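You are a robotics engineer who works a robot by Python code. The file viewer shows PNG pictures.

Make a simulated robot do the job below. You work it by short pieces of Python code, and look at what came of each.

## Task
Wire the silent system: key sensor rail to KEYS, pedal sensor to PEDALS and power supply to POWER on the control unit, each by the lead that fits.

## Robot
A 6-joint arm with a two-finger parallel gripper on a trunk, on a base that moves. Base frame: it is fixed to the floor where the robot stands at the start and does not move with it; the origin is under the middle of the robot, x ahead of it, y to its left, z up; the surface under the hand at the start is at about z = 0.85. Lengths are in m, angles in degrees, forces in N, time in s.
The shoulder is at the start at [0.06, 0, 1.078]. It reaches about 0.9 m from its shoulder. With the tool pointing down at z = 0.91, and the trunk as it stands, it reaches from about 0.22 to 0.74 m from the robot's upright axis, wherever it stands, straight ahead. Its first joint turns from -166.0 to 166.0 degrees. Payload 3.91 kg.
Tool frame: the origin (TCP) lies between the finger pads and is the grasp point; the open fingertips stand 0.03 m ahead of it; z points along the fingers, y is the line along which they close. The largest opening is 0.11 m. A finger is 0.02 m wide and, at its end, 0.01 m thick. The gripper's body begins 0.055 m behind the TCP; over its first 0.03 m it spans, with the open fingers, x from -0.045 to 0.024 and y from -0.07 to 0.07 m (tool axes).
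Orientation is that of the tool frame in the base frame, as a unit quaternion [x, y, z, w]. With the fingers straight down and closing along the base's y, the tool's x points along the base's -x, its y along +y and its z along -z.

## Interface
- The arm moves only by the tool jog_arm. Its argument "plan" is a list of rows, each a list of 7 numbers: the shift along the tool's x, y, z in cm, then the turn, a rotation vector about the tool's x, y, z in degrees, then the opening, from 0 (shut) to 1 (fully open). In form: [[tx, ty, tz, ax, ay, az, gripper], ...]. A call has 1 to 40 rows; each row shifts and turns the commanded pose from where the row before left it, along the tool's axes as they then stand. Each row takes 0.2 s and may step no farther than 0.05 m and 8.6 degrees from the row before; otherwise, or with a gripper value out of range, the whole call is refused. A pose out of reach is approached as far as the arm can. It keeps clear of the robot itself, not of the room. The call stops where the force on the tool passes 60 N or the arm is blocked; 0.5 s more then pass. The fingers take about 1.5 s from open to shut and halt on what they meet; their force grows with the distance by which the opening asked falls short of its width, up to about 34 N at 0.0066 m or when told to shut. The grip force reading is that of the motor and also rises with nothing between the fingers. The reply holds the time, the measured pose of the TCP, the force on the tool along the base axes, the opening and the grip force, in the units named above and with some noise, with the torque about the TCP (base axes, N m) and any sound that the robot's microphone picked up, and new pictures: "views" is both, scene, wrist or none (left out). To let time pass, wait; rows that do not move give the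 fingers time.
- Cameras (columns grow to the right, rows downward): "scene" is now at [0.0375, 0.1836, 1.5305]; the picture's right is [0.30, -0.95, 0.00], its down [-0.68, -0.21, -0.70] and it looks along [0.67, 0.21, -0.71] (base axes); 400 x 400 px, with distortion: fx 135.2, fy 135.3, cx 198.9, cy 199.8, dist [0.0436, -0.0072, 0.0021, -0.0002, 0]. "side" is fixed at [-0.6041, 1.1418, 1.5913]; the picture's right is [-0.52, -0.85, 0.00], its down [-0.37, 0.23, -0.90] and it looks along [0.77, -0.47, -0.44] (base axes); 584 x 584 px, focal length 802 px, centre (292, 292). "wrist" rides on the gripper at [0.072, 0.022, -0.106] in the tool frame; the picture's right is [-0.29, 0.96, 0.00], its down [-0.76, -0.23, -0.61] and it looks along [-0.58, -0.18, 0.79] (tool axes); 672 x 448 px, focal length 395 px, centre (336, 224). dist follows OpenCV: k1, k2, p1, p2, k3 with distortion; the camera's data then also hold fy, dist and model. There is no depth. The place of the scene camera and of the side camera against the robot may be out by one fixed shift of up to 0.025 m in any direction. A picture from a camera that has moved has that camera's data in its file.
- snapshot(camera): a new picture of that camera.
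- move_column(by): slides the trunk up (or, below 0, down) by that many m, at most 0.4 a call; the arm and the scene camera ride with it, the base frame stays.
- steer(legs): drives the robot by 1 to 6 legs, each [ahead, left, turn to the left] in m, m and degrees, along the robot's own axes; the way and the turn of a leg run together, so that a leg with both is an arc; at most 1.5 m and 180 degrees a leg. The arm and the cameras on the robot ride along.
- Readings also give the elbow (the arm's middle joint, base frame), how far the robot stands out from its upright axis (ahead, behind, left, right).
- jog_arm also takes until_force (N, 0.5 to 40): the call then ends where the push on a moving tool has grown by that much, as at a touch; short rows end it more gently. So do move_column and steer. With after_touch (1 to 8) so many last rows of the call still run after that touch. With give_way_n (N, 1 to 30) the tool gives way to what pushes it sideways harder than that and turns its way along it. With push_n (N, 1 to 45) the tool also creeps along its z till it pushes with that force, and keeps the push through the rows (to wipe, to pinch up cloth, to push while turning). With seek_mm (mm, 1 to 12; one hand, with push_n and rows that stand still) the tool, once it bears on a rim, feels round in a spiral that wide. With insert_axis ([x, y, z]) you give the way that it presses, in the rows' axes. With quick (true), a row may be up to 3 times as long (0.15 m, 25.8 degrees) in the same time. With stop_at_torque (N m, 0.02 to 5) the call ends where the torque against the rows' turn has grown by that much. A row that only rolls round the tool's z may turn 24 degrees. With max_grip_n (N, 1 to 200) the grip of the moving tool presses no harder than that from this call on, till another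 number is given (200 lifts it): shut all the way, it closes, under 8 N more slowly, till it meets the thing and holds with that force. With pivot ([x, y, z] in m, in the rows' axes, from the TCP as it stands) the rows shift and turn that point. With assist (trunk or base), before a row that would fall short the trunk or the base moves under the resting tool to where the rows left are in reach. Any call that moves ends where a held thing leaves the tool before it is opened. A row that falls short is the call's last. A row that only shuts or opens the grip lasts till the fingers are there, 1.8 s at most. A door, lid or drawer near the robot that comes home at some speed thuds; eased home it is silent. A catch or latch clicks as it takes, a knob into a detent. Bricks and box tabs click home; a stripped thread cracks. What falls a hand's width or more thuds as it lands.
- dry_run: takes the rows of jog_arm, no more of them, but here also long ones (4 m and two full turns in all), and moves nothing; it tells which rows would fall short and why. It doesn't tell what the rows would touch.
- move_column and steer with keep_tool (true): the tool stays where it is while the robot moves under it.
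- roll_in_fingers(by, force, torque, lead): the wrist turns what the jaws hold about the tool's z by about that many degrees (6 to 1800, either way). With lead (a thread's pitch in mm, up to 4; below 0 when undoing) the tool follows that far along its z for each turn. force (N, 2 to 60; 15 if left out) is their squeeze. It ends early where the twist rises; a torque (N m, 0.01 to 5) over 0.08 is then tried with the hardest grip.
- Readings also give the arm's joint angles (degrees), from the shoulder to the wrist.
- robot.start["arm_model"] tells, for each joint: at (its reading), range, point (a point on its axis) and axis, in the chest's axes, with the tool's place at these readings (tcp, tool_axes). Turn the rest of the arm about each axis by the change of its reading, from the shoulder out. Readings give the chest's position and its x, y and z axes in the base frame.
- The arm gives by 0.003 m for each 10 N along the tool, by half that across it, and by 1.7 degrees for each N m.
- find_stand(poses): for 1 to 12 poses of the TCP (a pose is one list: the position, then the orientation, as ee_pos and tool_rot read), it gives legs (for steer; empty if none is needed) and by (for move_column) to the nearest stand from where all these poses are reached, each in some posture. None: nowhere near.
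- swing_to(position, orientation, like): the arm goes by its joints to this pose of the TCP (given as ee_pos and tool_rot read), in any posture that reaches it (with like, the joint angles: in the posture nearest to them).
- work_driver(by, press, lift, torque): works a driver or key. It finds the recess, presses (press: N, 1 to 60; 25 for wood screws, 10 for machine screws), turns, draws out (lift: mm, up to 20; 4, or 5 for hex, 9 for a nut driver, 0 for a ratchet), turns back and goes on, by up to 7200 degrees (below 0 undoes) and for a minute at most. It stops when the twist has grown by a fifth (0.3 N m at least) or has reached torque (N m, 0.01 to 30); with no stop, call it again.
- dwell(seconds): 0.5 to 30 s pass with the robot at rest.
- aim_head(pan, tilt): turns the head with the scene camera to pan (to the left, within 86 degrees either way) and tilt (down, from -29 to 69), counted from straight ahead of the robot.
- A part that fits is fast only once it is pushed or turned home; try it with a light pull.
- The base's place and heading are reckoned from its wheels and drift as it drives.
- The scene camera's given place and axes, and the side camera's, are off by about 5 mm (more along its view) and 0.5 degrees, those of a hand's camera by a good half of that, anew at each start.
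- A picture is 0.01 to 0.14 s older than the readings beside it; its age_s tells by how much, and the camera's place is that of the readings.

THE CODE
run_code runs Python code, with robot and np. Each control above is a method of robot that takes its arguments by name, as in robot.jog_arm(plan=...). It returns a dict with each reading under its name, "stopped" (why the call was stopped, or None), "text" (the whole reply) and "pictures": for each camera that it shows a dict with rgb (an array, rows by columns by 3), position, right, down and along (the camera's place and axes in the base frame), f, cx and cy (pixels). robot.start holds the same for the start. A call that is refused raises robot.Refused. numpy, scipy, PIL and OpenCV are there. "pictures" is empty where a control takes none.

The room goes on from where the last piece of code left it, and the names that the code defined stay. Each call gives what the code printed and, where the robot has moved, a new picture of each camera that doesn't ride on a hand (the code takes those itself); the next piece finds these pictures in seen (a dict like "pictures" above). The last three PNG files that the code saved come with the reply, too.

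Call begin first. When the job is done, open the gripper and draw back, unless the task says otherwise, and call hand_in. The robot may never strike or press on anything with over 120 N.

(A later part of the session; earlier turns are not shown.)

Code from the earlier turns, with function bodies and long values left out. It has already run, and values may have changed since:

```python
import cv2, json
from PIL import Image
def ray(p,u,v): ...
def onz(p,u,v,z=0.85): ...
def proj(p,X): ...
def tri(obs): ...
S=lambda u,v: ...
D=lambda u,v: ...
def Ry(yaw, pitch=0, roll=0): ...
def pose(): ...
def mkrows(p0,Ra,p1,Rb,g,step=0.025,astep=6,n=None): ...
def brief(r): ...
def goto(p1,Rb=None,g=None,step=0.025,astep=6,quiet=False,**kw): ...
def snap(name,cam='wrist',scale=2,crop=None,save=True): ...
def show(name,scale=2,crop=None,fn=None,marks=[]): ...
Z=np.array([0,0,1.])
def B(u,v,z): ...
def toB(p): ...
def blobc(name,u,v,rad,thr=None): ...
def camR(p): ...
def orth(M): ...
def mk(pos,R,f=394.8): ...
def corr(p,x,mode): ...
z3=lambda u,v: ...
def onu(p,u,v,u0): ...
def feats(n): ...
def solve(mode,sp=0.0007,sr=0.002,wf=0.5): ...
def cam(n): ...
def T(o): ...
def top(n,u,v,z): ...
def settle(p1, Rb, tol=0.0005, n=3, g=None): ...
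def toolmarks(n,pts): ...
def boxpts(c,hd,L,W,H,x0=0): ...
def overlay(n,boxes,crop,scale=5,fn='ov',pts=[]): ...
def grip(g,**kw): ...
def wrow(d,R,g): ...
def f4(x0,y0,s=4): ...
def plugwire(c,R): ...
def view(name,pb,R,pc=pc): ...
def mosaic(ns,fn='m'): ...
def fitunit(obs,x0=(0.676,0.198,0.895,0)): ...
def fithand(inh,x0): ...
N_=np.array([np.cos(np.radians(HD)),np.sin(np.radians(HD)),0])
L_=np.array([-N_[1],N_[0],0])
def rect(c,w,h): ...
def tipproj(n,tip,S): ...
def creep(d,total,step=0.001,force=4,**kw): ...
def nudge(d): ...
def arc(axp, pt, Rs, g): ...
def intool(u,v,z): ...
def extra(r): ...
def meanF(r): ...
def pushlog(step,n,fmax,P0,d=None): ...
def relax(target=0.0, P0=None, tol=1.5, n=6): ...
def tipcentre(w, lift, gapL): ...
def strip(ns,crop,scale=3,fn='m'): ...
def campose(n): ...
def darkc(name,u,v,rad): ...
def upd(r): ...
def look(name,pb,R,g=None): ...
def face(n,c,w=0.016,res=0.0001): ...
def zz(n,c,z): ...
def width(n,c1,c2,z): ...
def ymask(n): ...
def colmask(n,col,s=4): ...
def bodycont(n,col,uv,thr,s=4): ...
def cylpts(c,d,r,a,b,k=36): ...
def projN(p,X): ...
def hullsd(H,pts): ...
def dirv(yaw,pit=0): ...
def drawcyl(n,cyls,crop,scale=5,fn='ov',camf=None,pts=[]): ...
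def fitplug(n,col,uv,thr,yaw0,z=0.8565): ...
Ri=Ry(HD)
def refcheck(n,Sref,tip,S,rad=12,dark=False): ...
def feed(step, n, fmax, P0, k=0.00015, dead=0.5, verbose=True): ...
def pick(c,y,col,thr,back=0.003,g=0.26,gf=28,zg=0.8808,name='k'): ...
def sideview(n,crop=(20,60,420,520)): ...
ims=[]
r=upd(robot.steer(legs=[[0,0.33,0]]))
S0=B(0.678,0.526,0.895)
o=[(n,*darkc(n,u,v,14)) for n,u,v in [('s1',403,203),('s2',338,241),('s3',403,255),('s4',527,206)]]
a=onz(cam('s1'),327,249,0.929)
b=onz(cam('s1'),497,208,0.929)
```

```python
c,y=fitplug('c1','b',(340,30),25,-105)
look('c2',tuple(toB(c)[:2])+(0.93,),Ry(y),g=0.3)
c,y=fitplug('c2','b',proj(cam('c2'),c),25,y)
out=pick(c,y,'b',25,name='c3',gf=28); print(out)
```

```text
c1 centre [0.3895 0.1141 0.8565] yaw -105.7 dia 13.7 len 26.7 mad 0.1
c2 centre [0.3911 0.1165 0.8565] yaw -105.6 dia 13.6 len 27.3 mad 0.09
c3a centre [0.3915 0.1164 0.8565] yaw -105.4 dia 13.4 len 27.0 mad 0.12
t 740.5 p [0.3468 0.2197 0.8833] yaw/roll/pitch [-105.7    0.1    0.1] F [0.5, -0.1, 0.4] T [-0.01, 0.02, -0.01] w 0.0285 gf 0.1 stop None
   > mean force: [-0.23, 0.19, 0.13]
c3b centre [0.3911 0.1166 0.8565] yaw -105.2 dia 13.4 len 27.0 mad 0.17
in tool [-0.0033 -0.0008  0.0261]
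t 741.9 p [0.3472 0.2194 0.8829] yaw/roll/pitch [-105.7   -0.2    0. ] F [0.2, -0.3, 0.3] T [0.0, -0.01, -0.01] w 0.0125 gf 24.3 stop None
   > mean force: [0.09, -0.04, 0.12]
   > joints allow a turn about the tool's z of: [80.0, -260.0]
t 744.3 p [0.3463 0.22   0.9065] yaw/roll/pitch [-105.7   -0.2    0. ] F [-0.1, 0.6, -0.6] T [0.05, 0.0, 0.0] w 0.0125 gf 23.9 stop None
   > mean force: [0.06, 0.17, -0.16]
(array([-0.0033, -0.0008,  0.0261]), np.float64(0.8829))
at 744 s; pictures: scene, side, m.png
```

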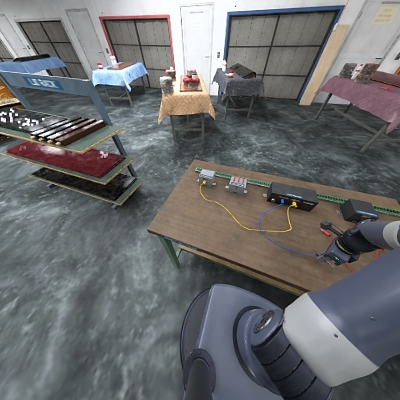

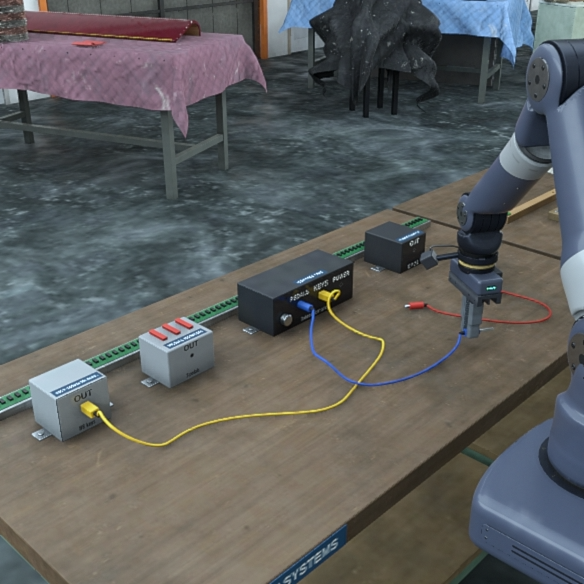

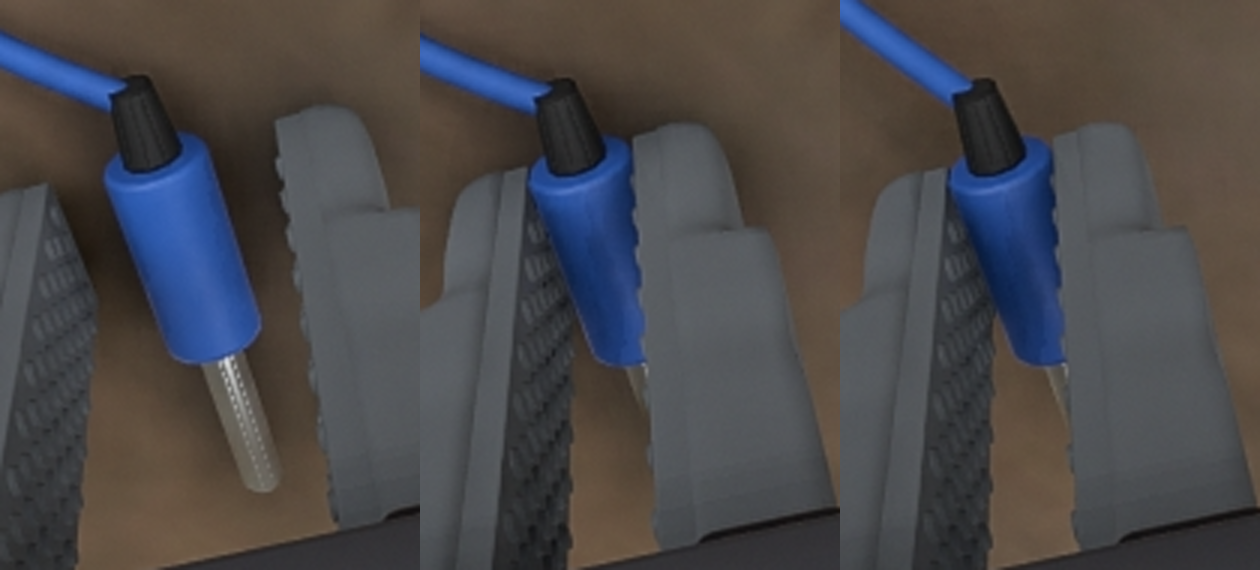

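```python
P,R=pose(); Rg=Ry(-105.6)
goto(np.array([P[0],P[1],0.8835]),Rg,step=0.004,until_force=3)
grip(0.22)
r=creep(-Z,0.007,step=0.0007,force=2); zt=pose()[0][2]
nudge(Z*0.001); r=upd(robot.dwell(seconds=0.6)); brief(r)
snap('c4b',save=False); c5,y5=fitplug('c4b','b',(343,182),25,-105); Pt,Rt=campose('c4b'); print(Rt.T@(c5-Pt))
show('c4b',4,(280,100,420,290))
```

```text
t 746.0 p [0.3471 0.2198 0.8854] yaw/roll/pitch [-105.3    0.1   -0.2] F [-0.8, 0.2, -0.1] T [0.04, -0.01, 0.04] w 0.0125 gf 24.1 stop None
   > joints allow a turn about the tool's z of: [80.0, -260.0]
t 747.1 p [0.3469 0.2196 0.8852] yaw/roll/pitch [-105.3    0.3    0.1] F [0.2, -0.4, -1.3] T [0.03, 0.02, -0.02] w 0.0243 gf 0.0 stop None
   > mean force: [0.26, 0.25, 0.01]
   > joints allow a turn about the tool's z of: [80.0, -260.0]
stopped: stopped in row 9: the force on the tool changed by as much a
t 750.0 p [0.3468 0.2184 0.8805] yaw/roll/pitch [-105.3    0.4    0. ] F [0.7, 1.2, 1.2] T [0.02, 0.02, -0.01] w 0.0243 gf 0.1 stop None
   > mean force: [0.72, 1.39, 1.69]
t 751.1 p [0.3475 0.2197 0.8811] yaw/roll/pitch [-105.3    0.3    0.1] F [0.1, -0.3, -0.2] T [0.0, 0.05, -0.01] w 0.0243 gf 0.0 stop None
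   > mean force: [-0.15, 0.34, -0.23]
c4b centre [0.3918 0.1162 0.8565] yaw -106.8 dia 13.4 len 27.0 mad 0.18
[-0.0034 -0.0007  0.0244]
at 751 s; pictures: scene, side, c4b.png
```

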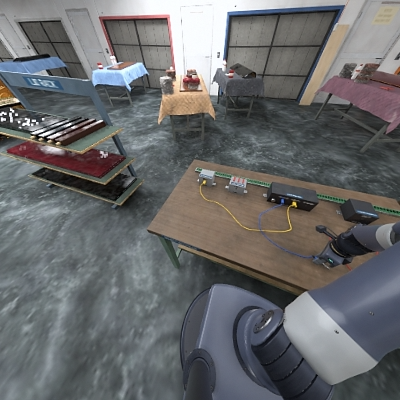

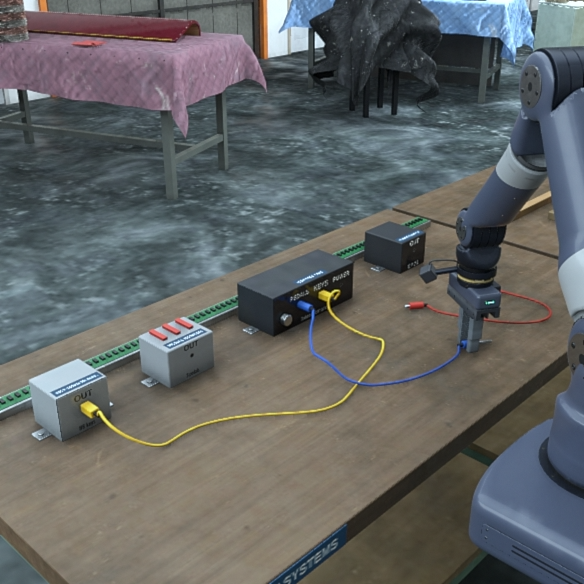

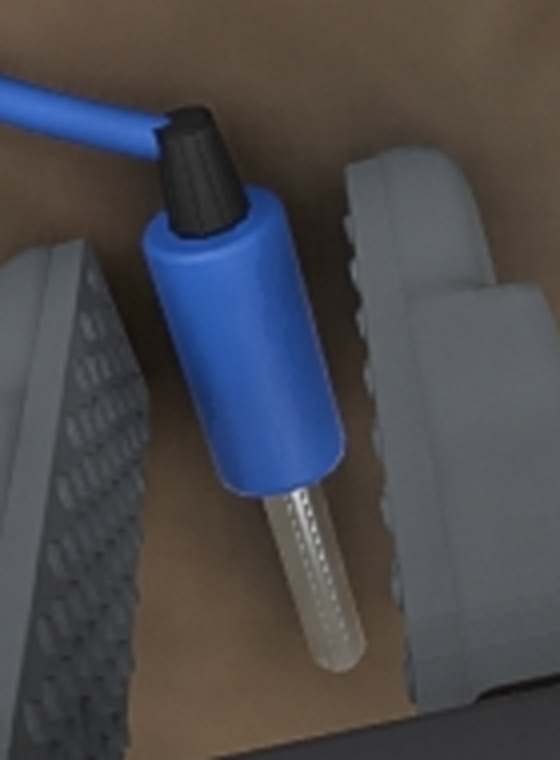

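```python
grip(0.0,max_grip_n=28); snap('c4c',save=False)
P,R=pose(); goto(P+Z*0.04,Rg,step=0.006,quiet=True); snap('c4d',save=False)
ims=[]
for pb,R_ in [((0.42,0.18,1.05),Ry(-90)),((0.46,0.32,1.13),Ry(-50)),((0.52,0.47,1.10),Ry(-10)),((0.57,0.52,1.0),Ry(15))]:
    goto(B(*pb),R_,step=0.01,astep=4); upd(robot.dwell(seconds=0.6)); ims.append(sideview('s',(130,130,500,470)))
Image.fromarray(cv2.resize(np.vstack([np.hstack(ims[:2]),np.hstack(ims[2:])]),None,fx=1.8,fy=1.8,interpolation=cv2.INTER_CUBIC)).save('m2.png')
snap('c4e',save=False)
strip(['c4b','c4c','c4d','c4e'],(280,100,420,290),3)
```

```text
t 752.5 p [0.348 0.219 0.881] yaw/roll/pitch [-105.3    0.2    0.1] F [1.1, 0.9, 1.4] T [0.01, -0.01, 0.0] w 0.0123 gf 25.4 stop None
   > mean force: [0.06, 0.18, 0.74]
   > joints allow a turn about the tool's z of: [80.0, -260.0]
t 758.0 p [0.357  0.2853 1.0522] yaw/roll/pitch [-89.8   0.2   0.1] F [-0.6, -0.1, -0.3] T [0.02, 0.0, -0.01] w 0.0123 gf 25.2 stop None
   > joints allow a turn about the tool's z of: [90.0, -250.0]
t 763.0 p [0.3588 0.4309 1.1288] yaw/roll/pitch [-50.6   0.1  -0. ] F [-0.3, -0.3, -0.7] T [-0.04, 0.01, -0.06] w 0.0123 gf 25.0 stop None
   > joints allow a turn about the tool's z of: [110.0, -230.0]
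t 767.4 p [0.3748 0.5936 1.0991] yaw/roll/pitch [-9.6 -0.1 -0.2] F [-0.3, -0.3, -0.4] T [0.0, 0.03, 0.02] w 0.0123 gf 24.9 stop None
   > joints allow a turn about the tool's z of: [130.0, -210.0]
t 772.0 p [0.4113 0.6531 1.    ] yaw/roll/pitch [14.8  0.2  0.4] F [-0.9, 0.3, -0.4] T [0.0, -0.07, -0.03] w 0.0123 gf 25.4 stop None
   > joints allow a turn about the tool's z of: [150.0, -190.0]
at 773 s; pictures: scene, side, m2.png, m.png
```

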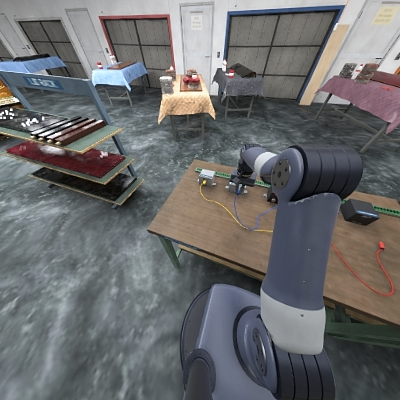

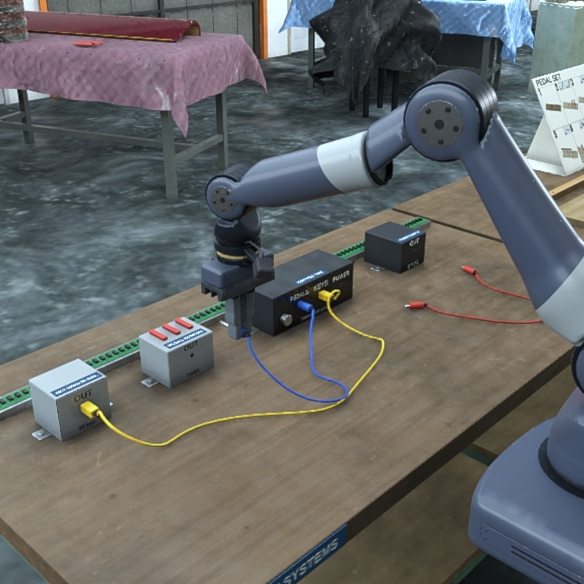

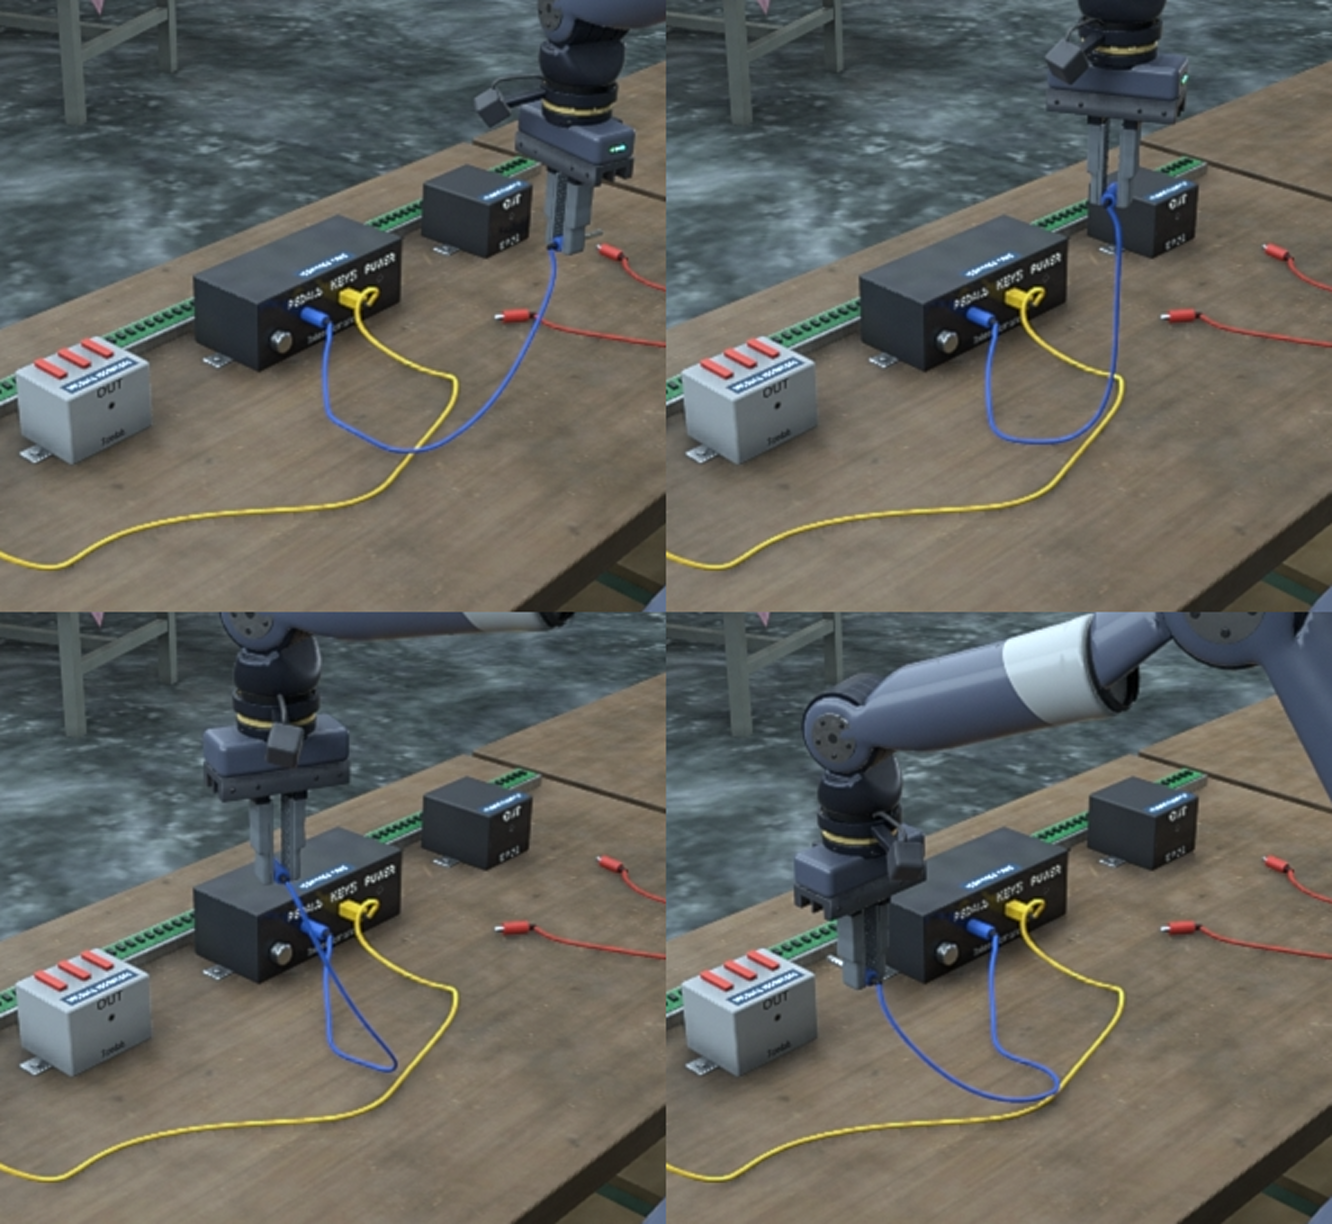

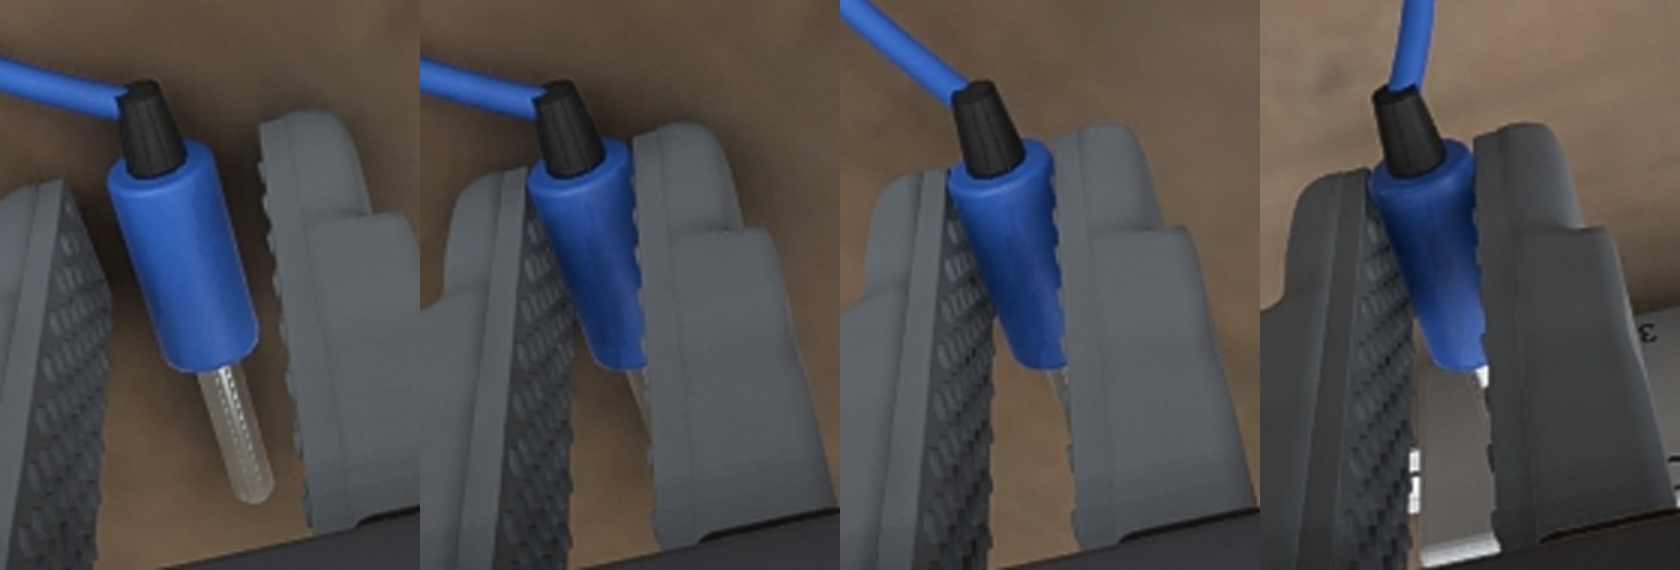

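```python
look('s5',(0.61,0.465,0.935),Ry(15,38))
look('s6',(0.615,0.47,0.92),Ry(15,30))
S0=B(0.680,0.529,0.894)
o2=[(n,*darkc(n,*proj(cam(n),S0),16)) for n in ['s5','s6']]
print(o2); print(T(o+o2))
for n,u,v in o2: print(toB(onu(cam(n),u,v,0.680)))
mosaic(['s5','s6'])
```

```text
[('s5', np.float64(479.82876588021776), np.float64(143.78539019963702)), ('s6', np.float64(484.01067499002335), np.float64(188.55254831537542))]
(array([0.6801, 0.5289, 0.8939]), [0.001, 0.001, 0.0004, 0.0011, 0.0006, 0.001])
[0.68   0.5291 0.8946]
[0.68   0.528  0.8944]
at 776 s; pictures: scene, side, m.png
```

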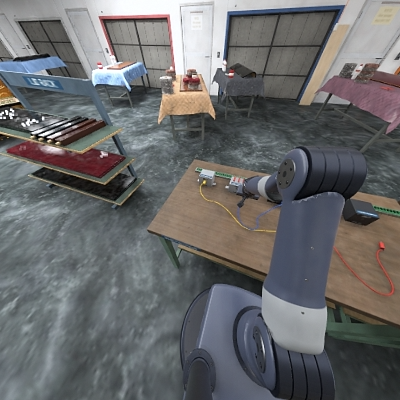

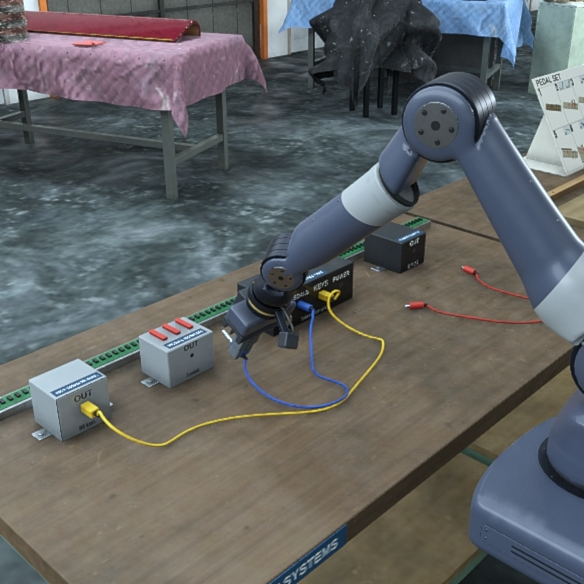

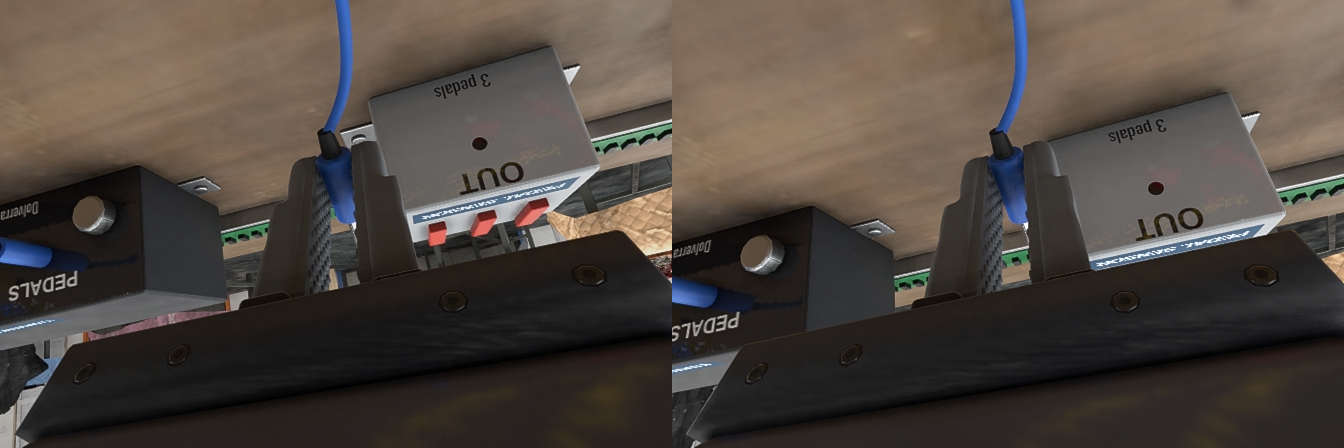

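```python
Spb=B(0.680,0.529,0.895); tipB=np.array([-0.0034-0.043,0,0.0240]); P0=Spb-Ri@tipB
goto(P0-0.02*N_+0.005*Z-0.02*L_,Ri,step=0.008,astep=4,quiet=True)
Pp=P0-0.006*N_
goto(Pp,Ri,step=0.004,until_force=4,quiet=True); settle(Pp,Ri)
snap('t1',save=False); tipproj('t1',tipB,Spb)
def rel():
    r=upd(robot.dwell(seconds=0.6)); F=meanF(r); D_=pose()[0]-P0
    print('pos mm',np.round(1000*np.array([D_@N_,D_@L_,D_[2]]),1),'F',np.round([F@N_,F@L_,F[2]],1),'w',r['grip_width']); return D_,F
D_,F=rel()
nudge(-(D_@L_)*L_*0.7-D_[2]*Z*0.7); rel()
r=creep(N_,0.012,step=0.001,force=3); rel()
snap('t2',save=False); tipproj('t2',tipB,Spb)
strip(['t1','t2'],(260,110,460,300),4)
```

```text
at [0.6276 0.5291 0.9193] err mm [ 0.  -0.3  0.3] ang [0.08 0.24 0.17] F [0.6, 0.3, -0.8] w 0.0123
tip rel socket (along,left,up) mm: cam-based [-7.7  0.3 -0.7]  ee-based [-6.1 -0.1  0.1]
pos mm [-5.9 -0.2  0.2] F [-0.2 -0.1 -0.1] w 0.0123
pos mm [-6.   0.2  0.2] F [-0.1  0.1 -0.1] w 0.0123
stopped: None
t 786.5 p [0.4743 0.68   0.9192] yaw/roll/pitch [15.2  0.  -0. ] F [-1.3, 1.1, 2.2] T [0.05, -0.09, 0.04] w 0.0123 gf 24.7 stop None
   > mean force: [-1.41, 0.51, 1.75]
pos mm [ 5.3 -0.9  0.2] F [-0.6  0.3  2.5] w 0.0123
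tip rel socket (along,left,up) mm: cam-based [ 5.  -0.9 -0. ]  ee-based [ 5.3 -0.7  0.2]
at 787 s; pictures: scene, side, m.png
```

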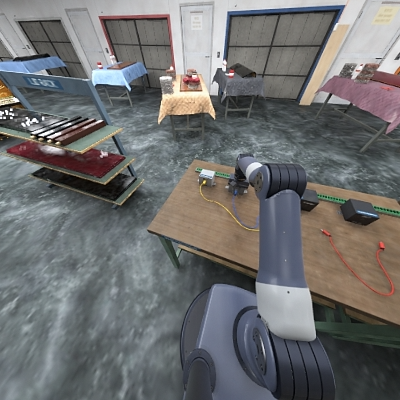

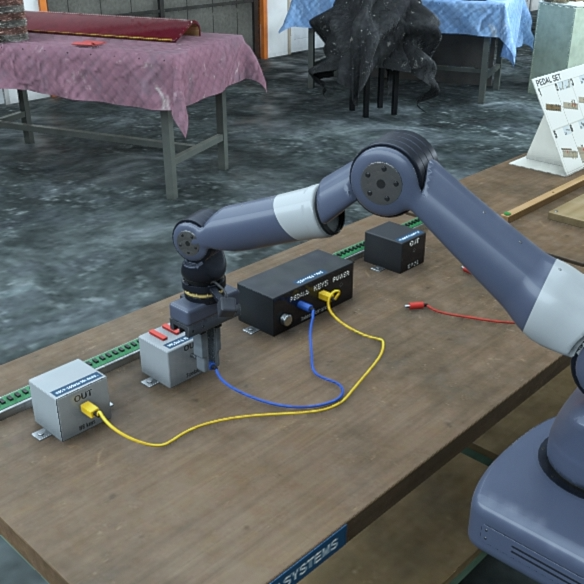

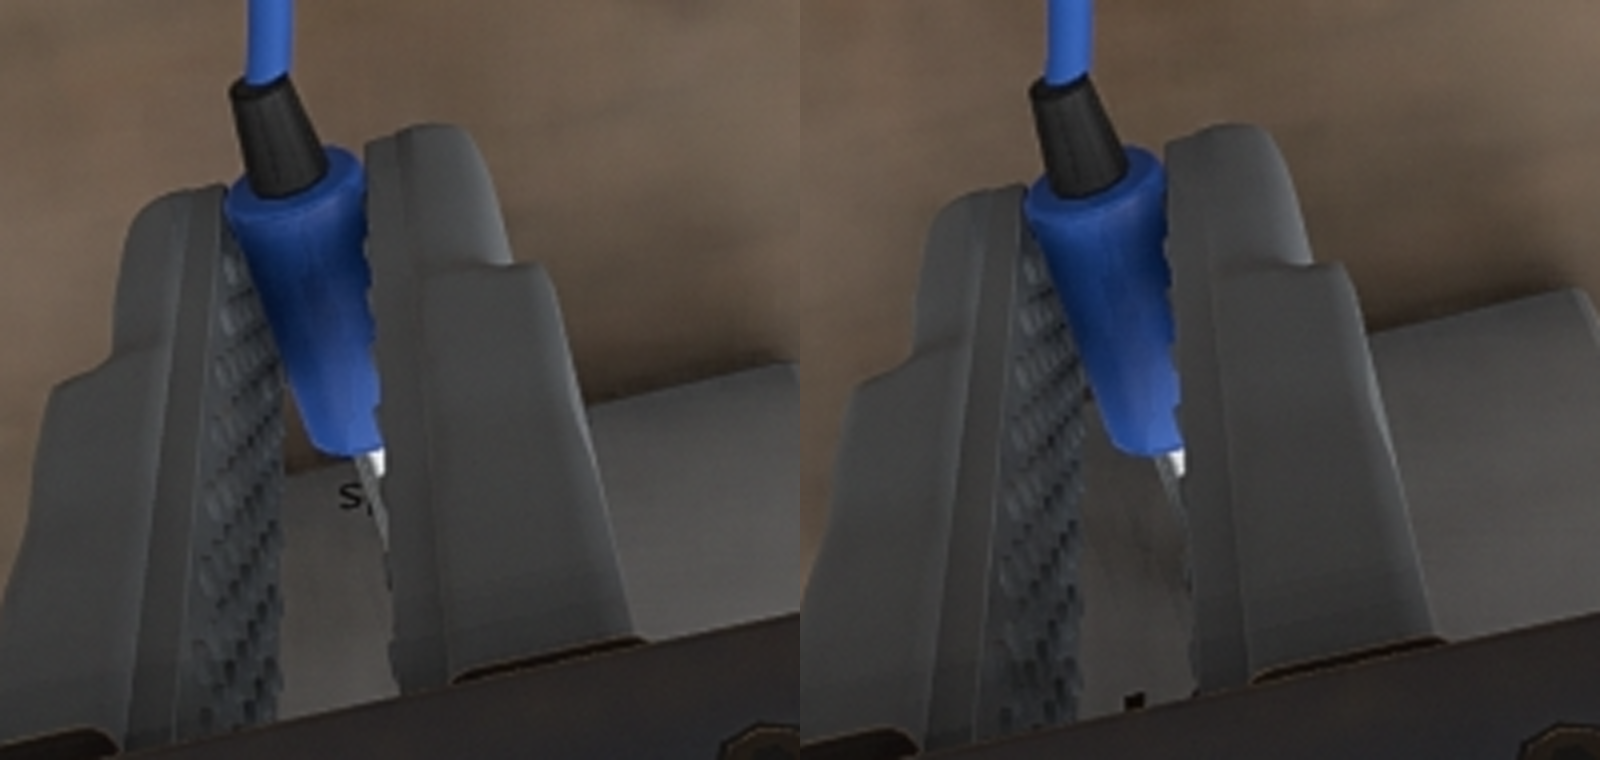

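```python
nudge(Z*0.0005); rel()
feed(0.002,8,8,P0)
snap('t3',save=False)
feed(0.0015,14,17,P0)
snap('t4',save=False); strip(['t3','t4'],(260,110,460,300),4)
```

```text
pos mm [ 5.3 -0.7  0.4] F [-0.2 -0.4  0.7] w 0.0123
pos mm [8.1 0.5 2.1] F [-0.1  0.2 -0. ] T [0.02, -0.01, -0.01] w 0.0123
pos mm [ 9.5 -0.1  1.2] F [-0.9  0.7  0.3] T [0.02, 0.05, 0.03] w 0.0123
pos mm [11.   0.5  0.1] F [-2.7 -0.4  0.4] T [0.0, 0.08, 0.01] w 0.0123
pos mm [11.8  0.7  0.1] F [-4.9 -0.4  0.6] T [-0.05, 0.06, -0.01] w 0.0123
pos mm [15.   1.9 -0.3] F [-2.8  0.   0.1] T [-0.06, 0.05, -0.04] w 0.0123
pos mm [17.2 -0.   1.8] F [-3.  -0.8 -0.1] T [0.0, 0.06, -0.01] w 0.0123
pos mm [18.4  0.3  0. ] F [-4.9 -0.3  0.6] T [-0.04, 0.08, 0.02] w 0.0123
pos mm [18.4  0.2  0.7] F [-7.8 -0.8  1.2] T [-0.07, 0.11, -0.07] w 0.0123
pos mm [19.   0.8  0.4] F [-10.2  -0.2   1.3] T [-0.08, 0.18, 0.05] w 0.0123
pos mm [20.3  0.3 -0.1] F [-9.3 -0.5  0.9] T [-0.07, 0.17, -0.03] w 0.0123
pos mm [22.7  0.1  0.2] F [-9.4  0.   0.6] T [-0.05, 0.18, -0.01] w 0.0123
pos mm [25.1 -0.5  0.6] F [-9.1  0.   0.9] T [-0.07, 0.17, 0.0] w 0.0123
pos mm [25.8  0.7  0.7] F [-9.4  0.3  1.1] T [-0.05, 0.19, 0.01] w 0.0123
pos mm [26.2 -0.1  0.2] F [-8.8  0.3  1.5] T [-0.04, 0.17, 0.0] w 0.0123
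   !! 805.9 heard: snap
   > heard: snap
pos mm [28.9  0.   0.8] F [-9.3  0.2 -1. ] T [-0.04, 0.22, 0.0] w 0.0123
pos mm [30.9  1.3  1.5] F [-9.3  0.3  1.1] T [-0.04, 0.17, 0.0] w 0.0123
pos mm [31.1  1.4  1.7] F [-13.9  -0.7  -0.6] T [-0.09, 0.26, -0.03] w 0.0123
pos mm [31.1  1.4  1.7] F [-18.   -0.4   1.7] T [-0.11, 0.3, -0.03] w 0.0123
at 809 s; pictures: scene, side, m.png
```

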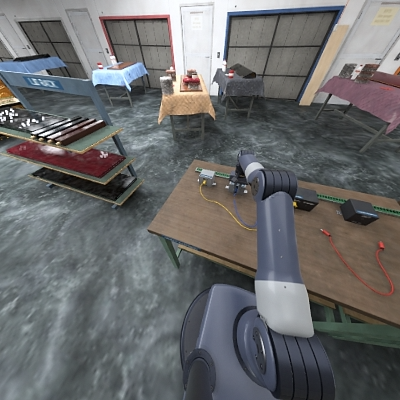

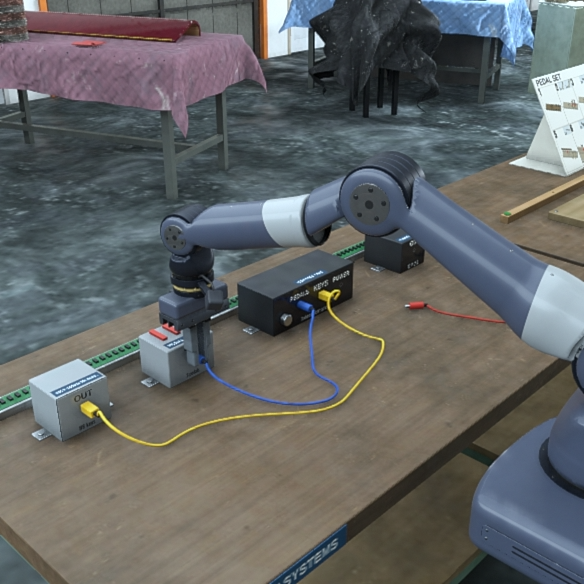

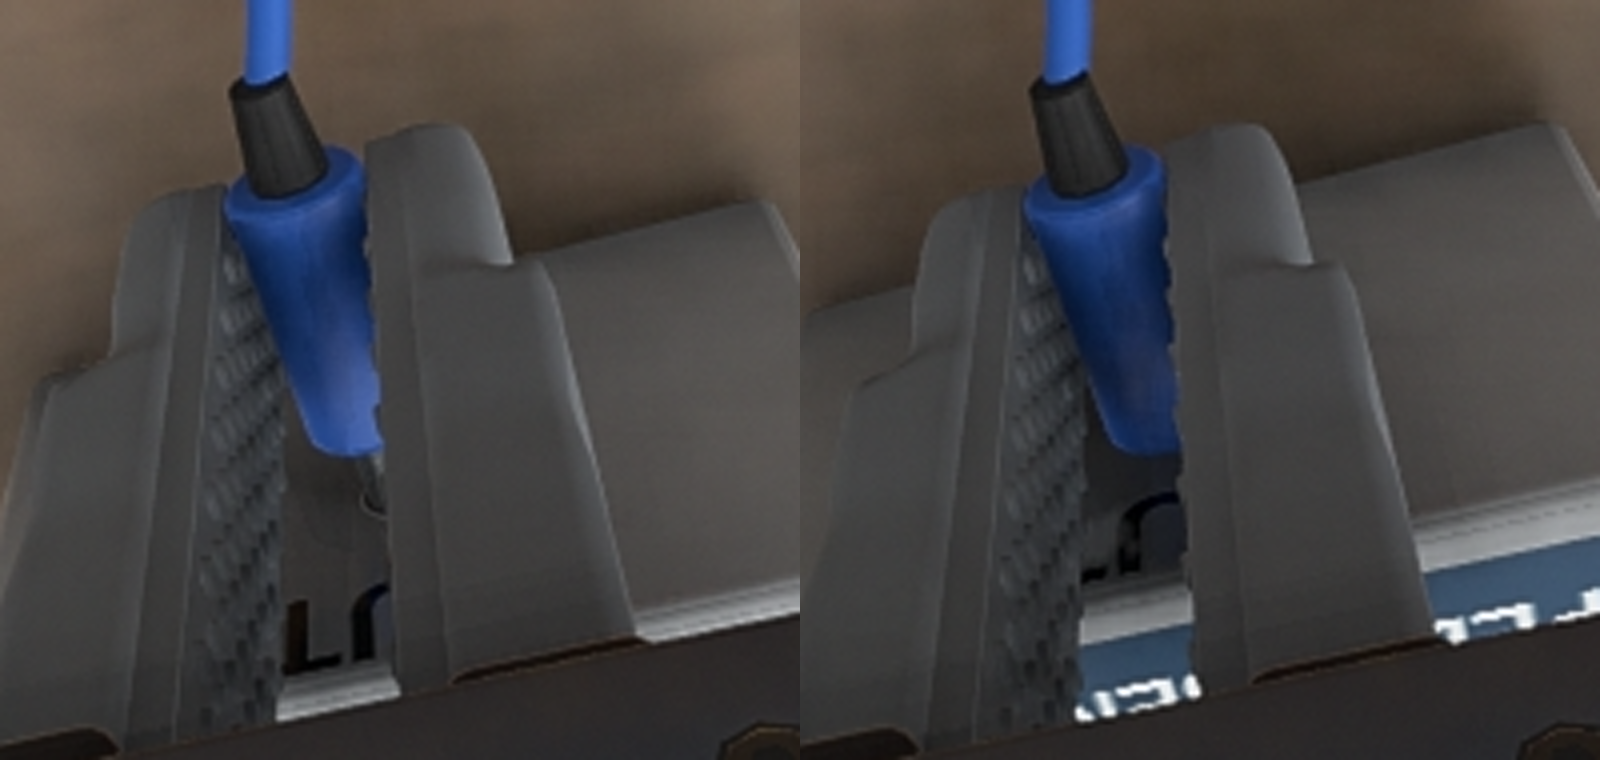

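```python
relax(0,P0); relax(3,P0,tol=1.0); relax(-13,P0,tol=2); relax(-1,P0,tol=1.2)
grip(0.24)
P,R=pose(); goto(P+Z*0.08-N_*0.004,Ri,step=0.008,until_force=5,quiet=True)
goto(B(0.65,0.53,1.005),Ry(40),g=0.6,quiet=True)
look('g2',(0.675,0.535,0.998),Ry(105),g=0.8)
show('g2',2)
```

```text
axial F -1.1 pos [30.8  1.3  1.2]
axial F 3.9 pos [30.7  1.2  1.1]
axial F -11.3 pos [31.1  1.3  1.6]
axial F -0.4 pos [30.9  1.2  1.3]
t 823.6 p [0.4986 0.6871 0.921 ] yaw/roll/pitch [15.4  0.2  0. ] F [0.3, -0.1, -0.2] T [-0.03, 0.01, -0.01] w 0.0265 gf 0.0 stop None
   > mean force: [0.01, 0.27, -1.02]
   > joints allow a turn about the tool's z of: [150.0, -180.0]
at 831 s; pictures: scene, side, g2.png
```

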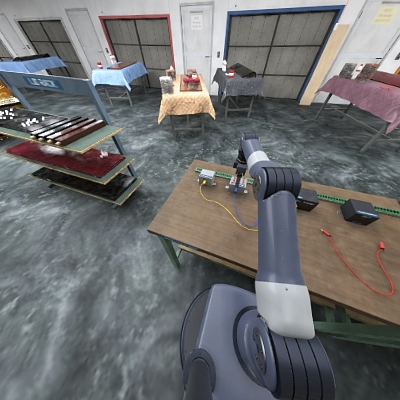

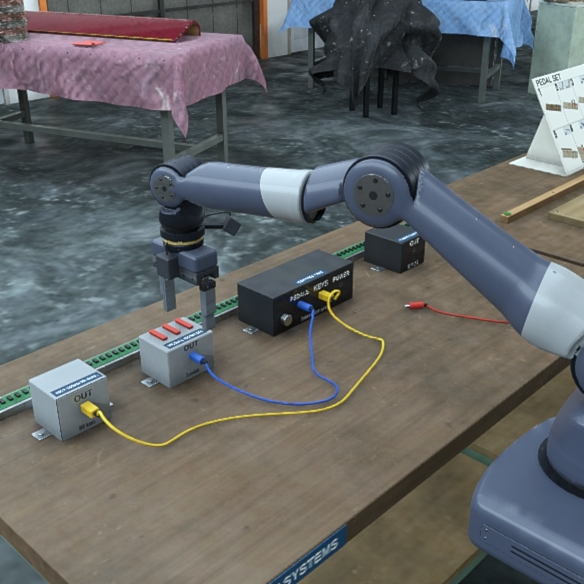

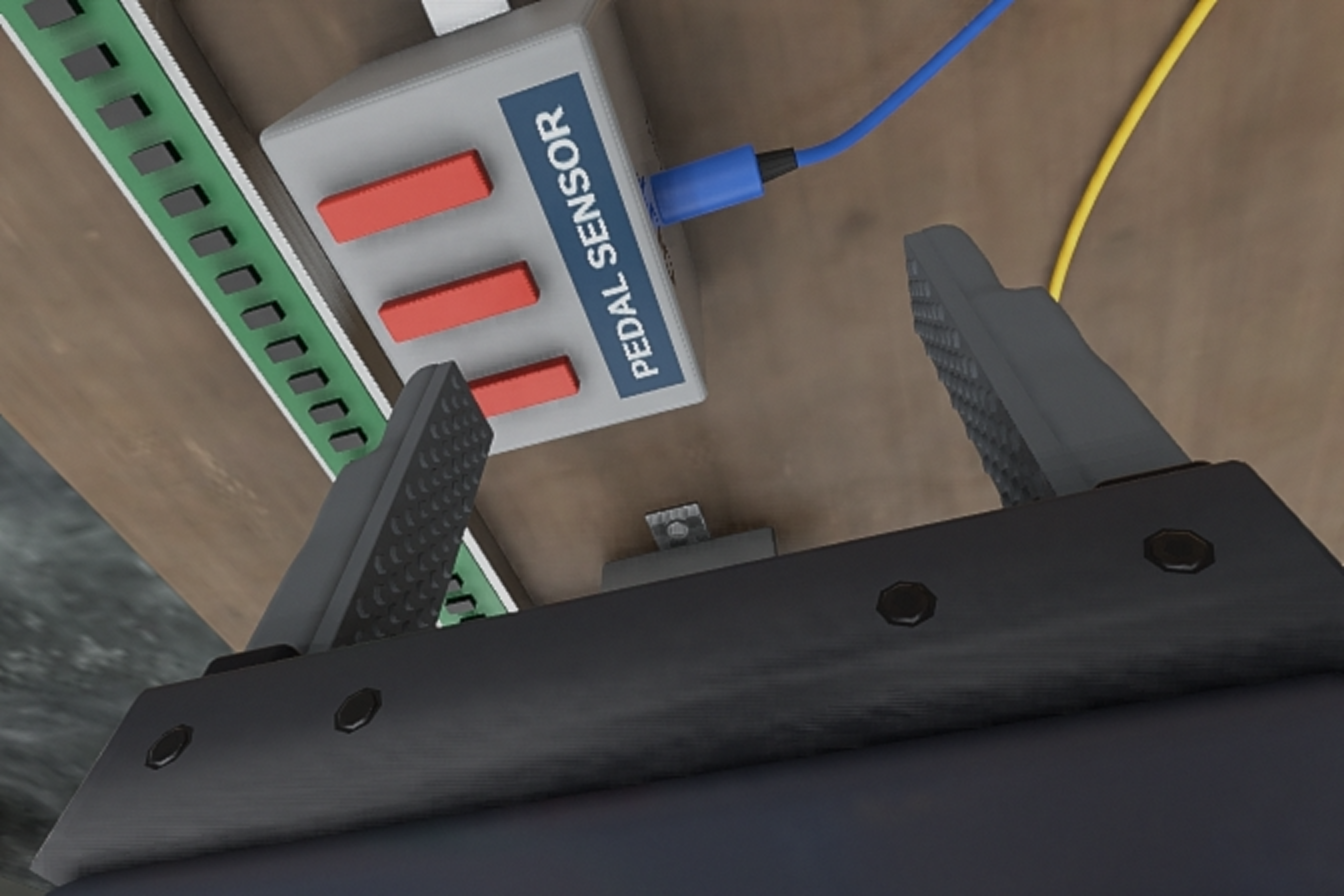

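```python
goto(B(0.56,0.40,1.05),Ry(15),g=0.9,quiet=True,astep=8)
r=upd(robot.steer(legs=[[0,-0.33,0]])); brief(r); print([l for l in r['text'].split('\n') if l.startswith('robot x')], toB(pose()[0]))
look('u1',(0.615,0.125,0.975),Ry(15),g=0.8)
look('u2',(0.61,0.11,0.93),Ry(15,32),g=0.6)
look('u3',(0.63,0.12,0.925),Ry(15),g=0.6)
look('v1',(0.615,-0.115,0.975),Ry(15),g=0.8)
look('v2',(0.61,-0.115,0.93),Ry(15,32),g=0.8)
look('v3',(0.635,-0.10,0.925),Ry(15),g=0.8)
mosaic(['u1','v1','u2','v2','u3','v3'])
for n in ['u1','u2','u3']: print(n,proj(cam(n),B(0.677,0.146,0.895)))
```

```text
t 836.5 p [0.516  0.2236 1.0496] yaw/roll/pitch [15.3  0.1  0.2] F [-0.8, 0.3, 0.1] T [0.02, 0.01, 0.03] w 0.0992 gf 0.0 stop None
['robot x, y, heading: [-0.0264, 0.0257, 15.1]'] [0.557  0.0776 1.0496]
u1 [409.4579 206.2928]
u2 [432.1349 183.5186]
u3 [426.5512 243.0378]
at 850 s; pictures: scene, side, m.png
```

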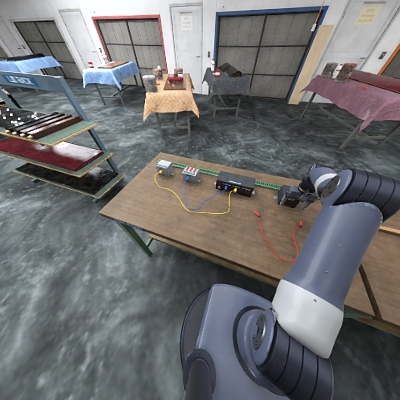

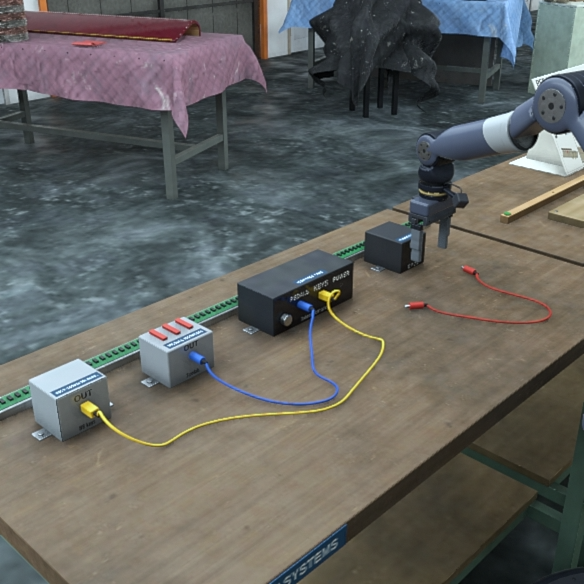

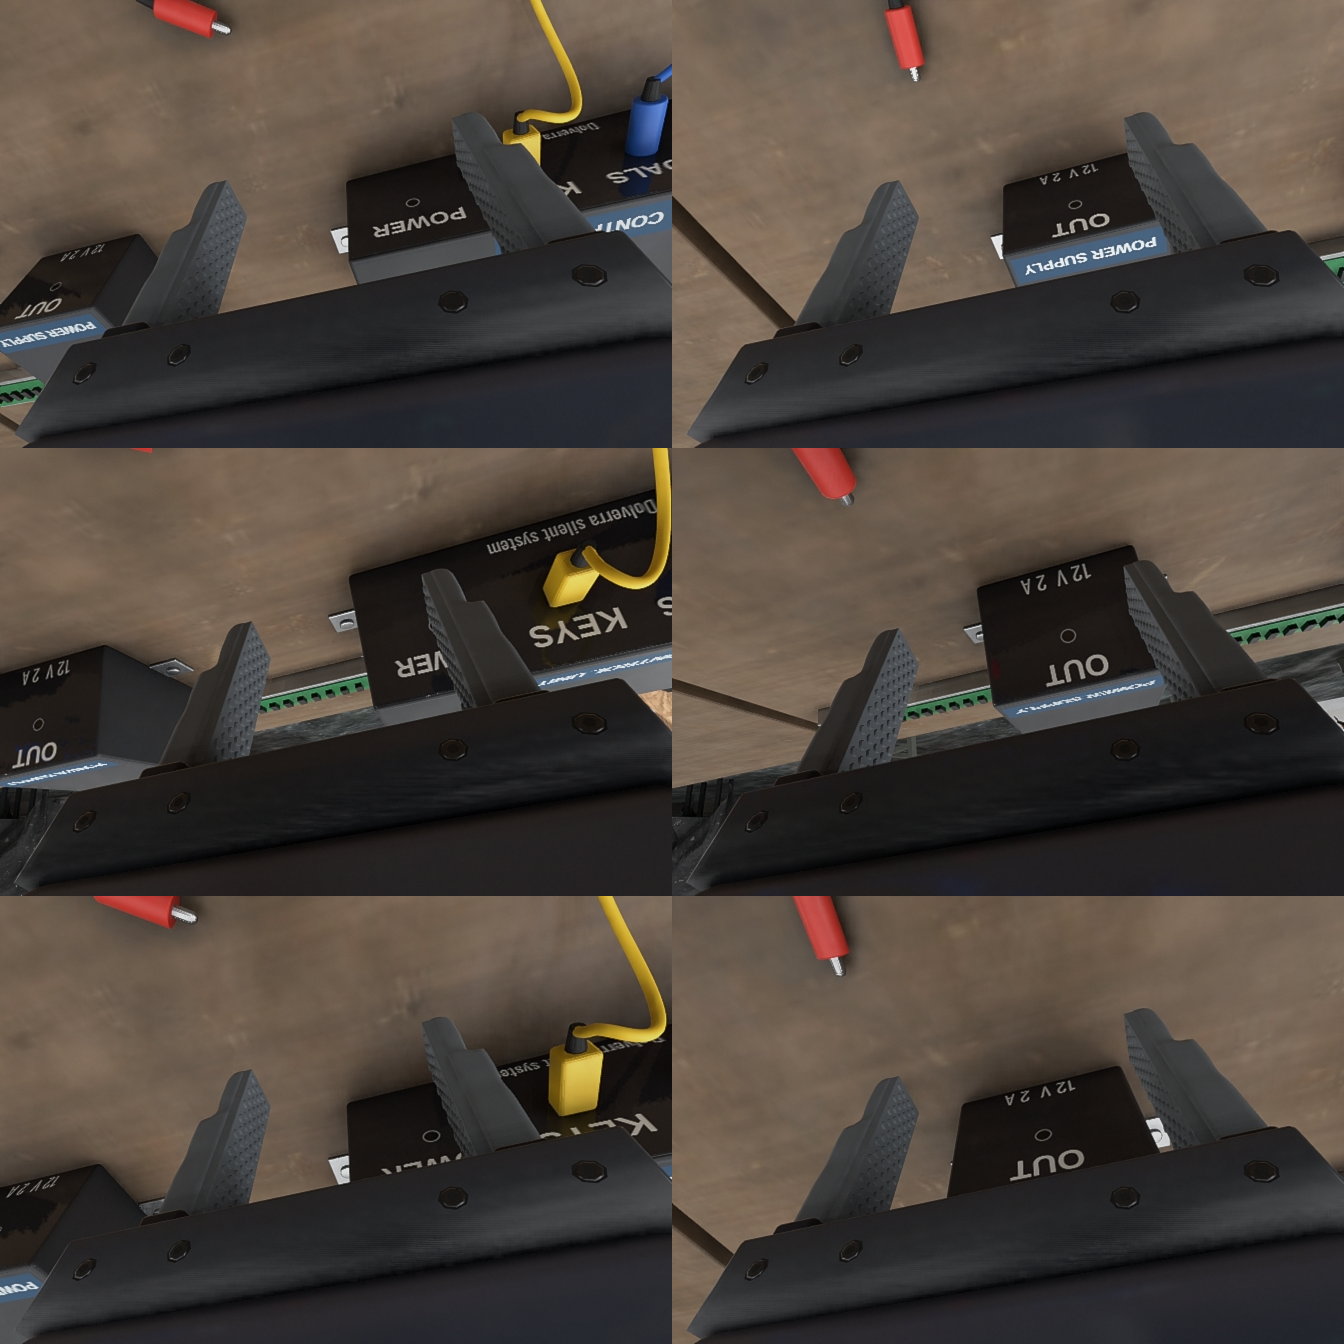

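```python
oP=[(n,*blobc(n,u,v,12)) for n,u,v in [('u1',413,202),('u3',431,240)]]
oS=[(n,*blobc(n,u,v,12)) for n,u,v in [('v1',403,204),('v2',396,187),('v3',371,239),('u1',56,286),('u2',38,276)]]
for n,u,v in oP: print('POWER',n,top(n,u,v,0.895))
print(T(oS[:3]),T(oS))
for n,u,v in oS: print('PSU',n,top(n,u,v,0.895))
c=onz(cam('u1'),185,18,0.8565); c2=onz(cam('u1'),228,30,0.8565); y=np.degrees(np.arctan2(*(c2-c)[[1,0]])); print(toB(c),y)
goto(B(0.58,-0.06,0.98),Ry(20),g=0.4,quiet=True)
look('d1',tuple(toB(c)[:2])+(0.93,),Ry(y),g=0.3)
c,y=fitplug('d1','r',proj(cam('d1'),c),70,y)
show('d1',2)
```

```text
POWER u1 [0.6751 0.1483 0.895 ]
POWER u3 [0.676  0.1483 0.895 ]
(array([ 0.6744, -0.0964,  0.8933]), [0.0014, 0.001, 0.0006]) (array([ 0.6743, -0.0964,  0.8931]), [0.0014, 0.0011, 0.0005, 0.0007, 0.0007])
PSU v1 [ 0.6735 -0.0978  0.895 ]
PSU v2 [ 0.6712 -0.0953  0.895 ]
PSU v3 [ 0.6724 -0.0957  0.895 ]
PSU u1 [ 0.6726 -0.0946  0.895 ]
PSU u2 [ 0.6697 -0.0898  0.895 ]
[0.5558 0.0585 0.8565] 73.5048578269157
d1 centre [0.555  0.0605 0.8565] yaw 67.9 dia 13.1 len 25.7 mad 0.1
at 854 s; pictures: scene, side, d1.png
```

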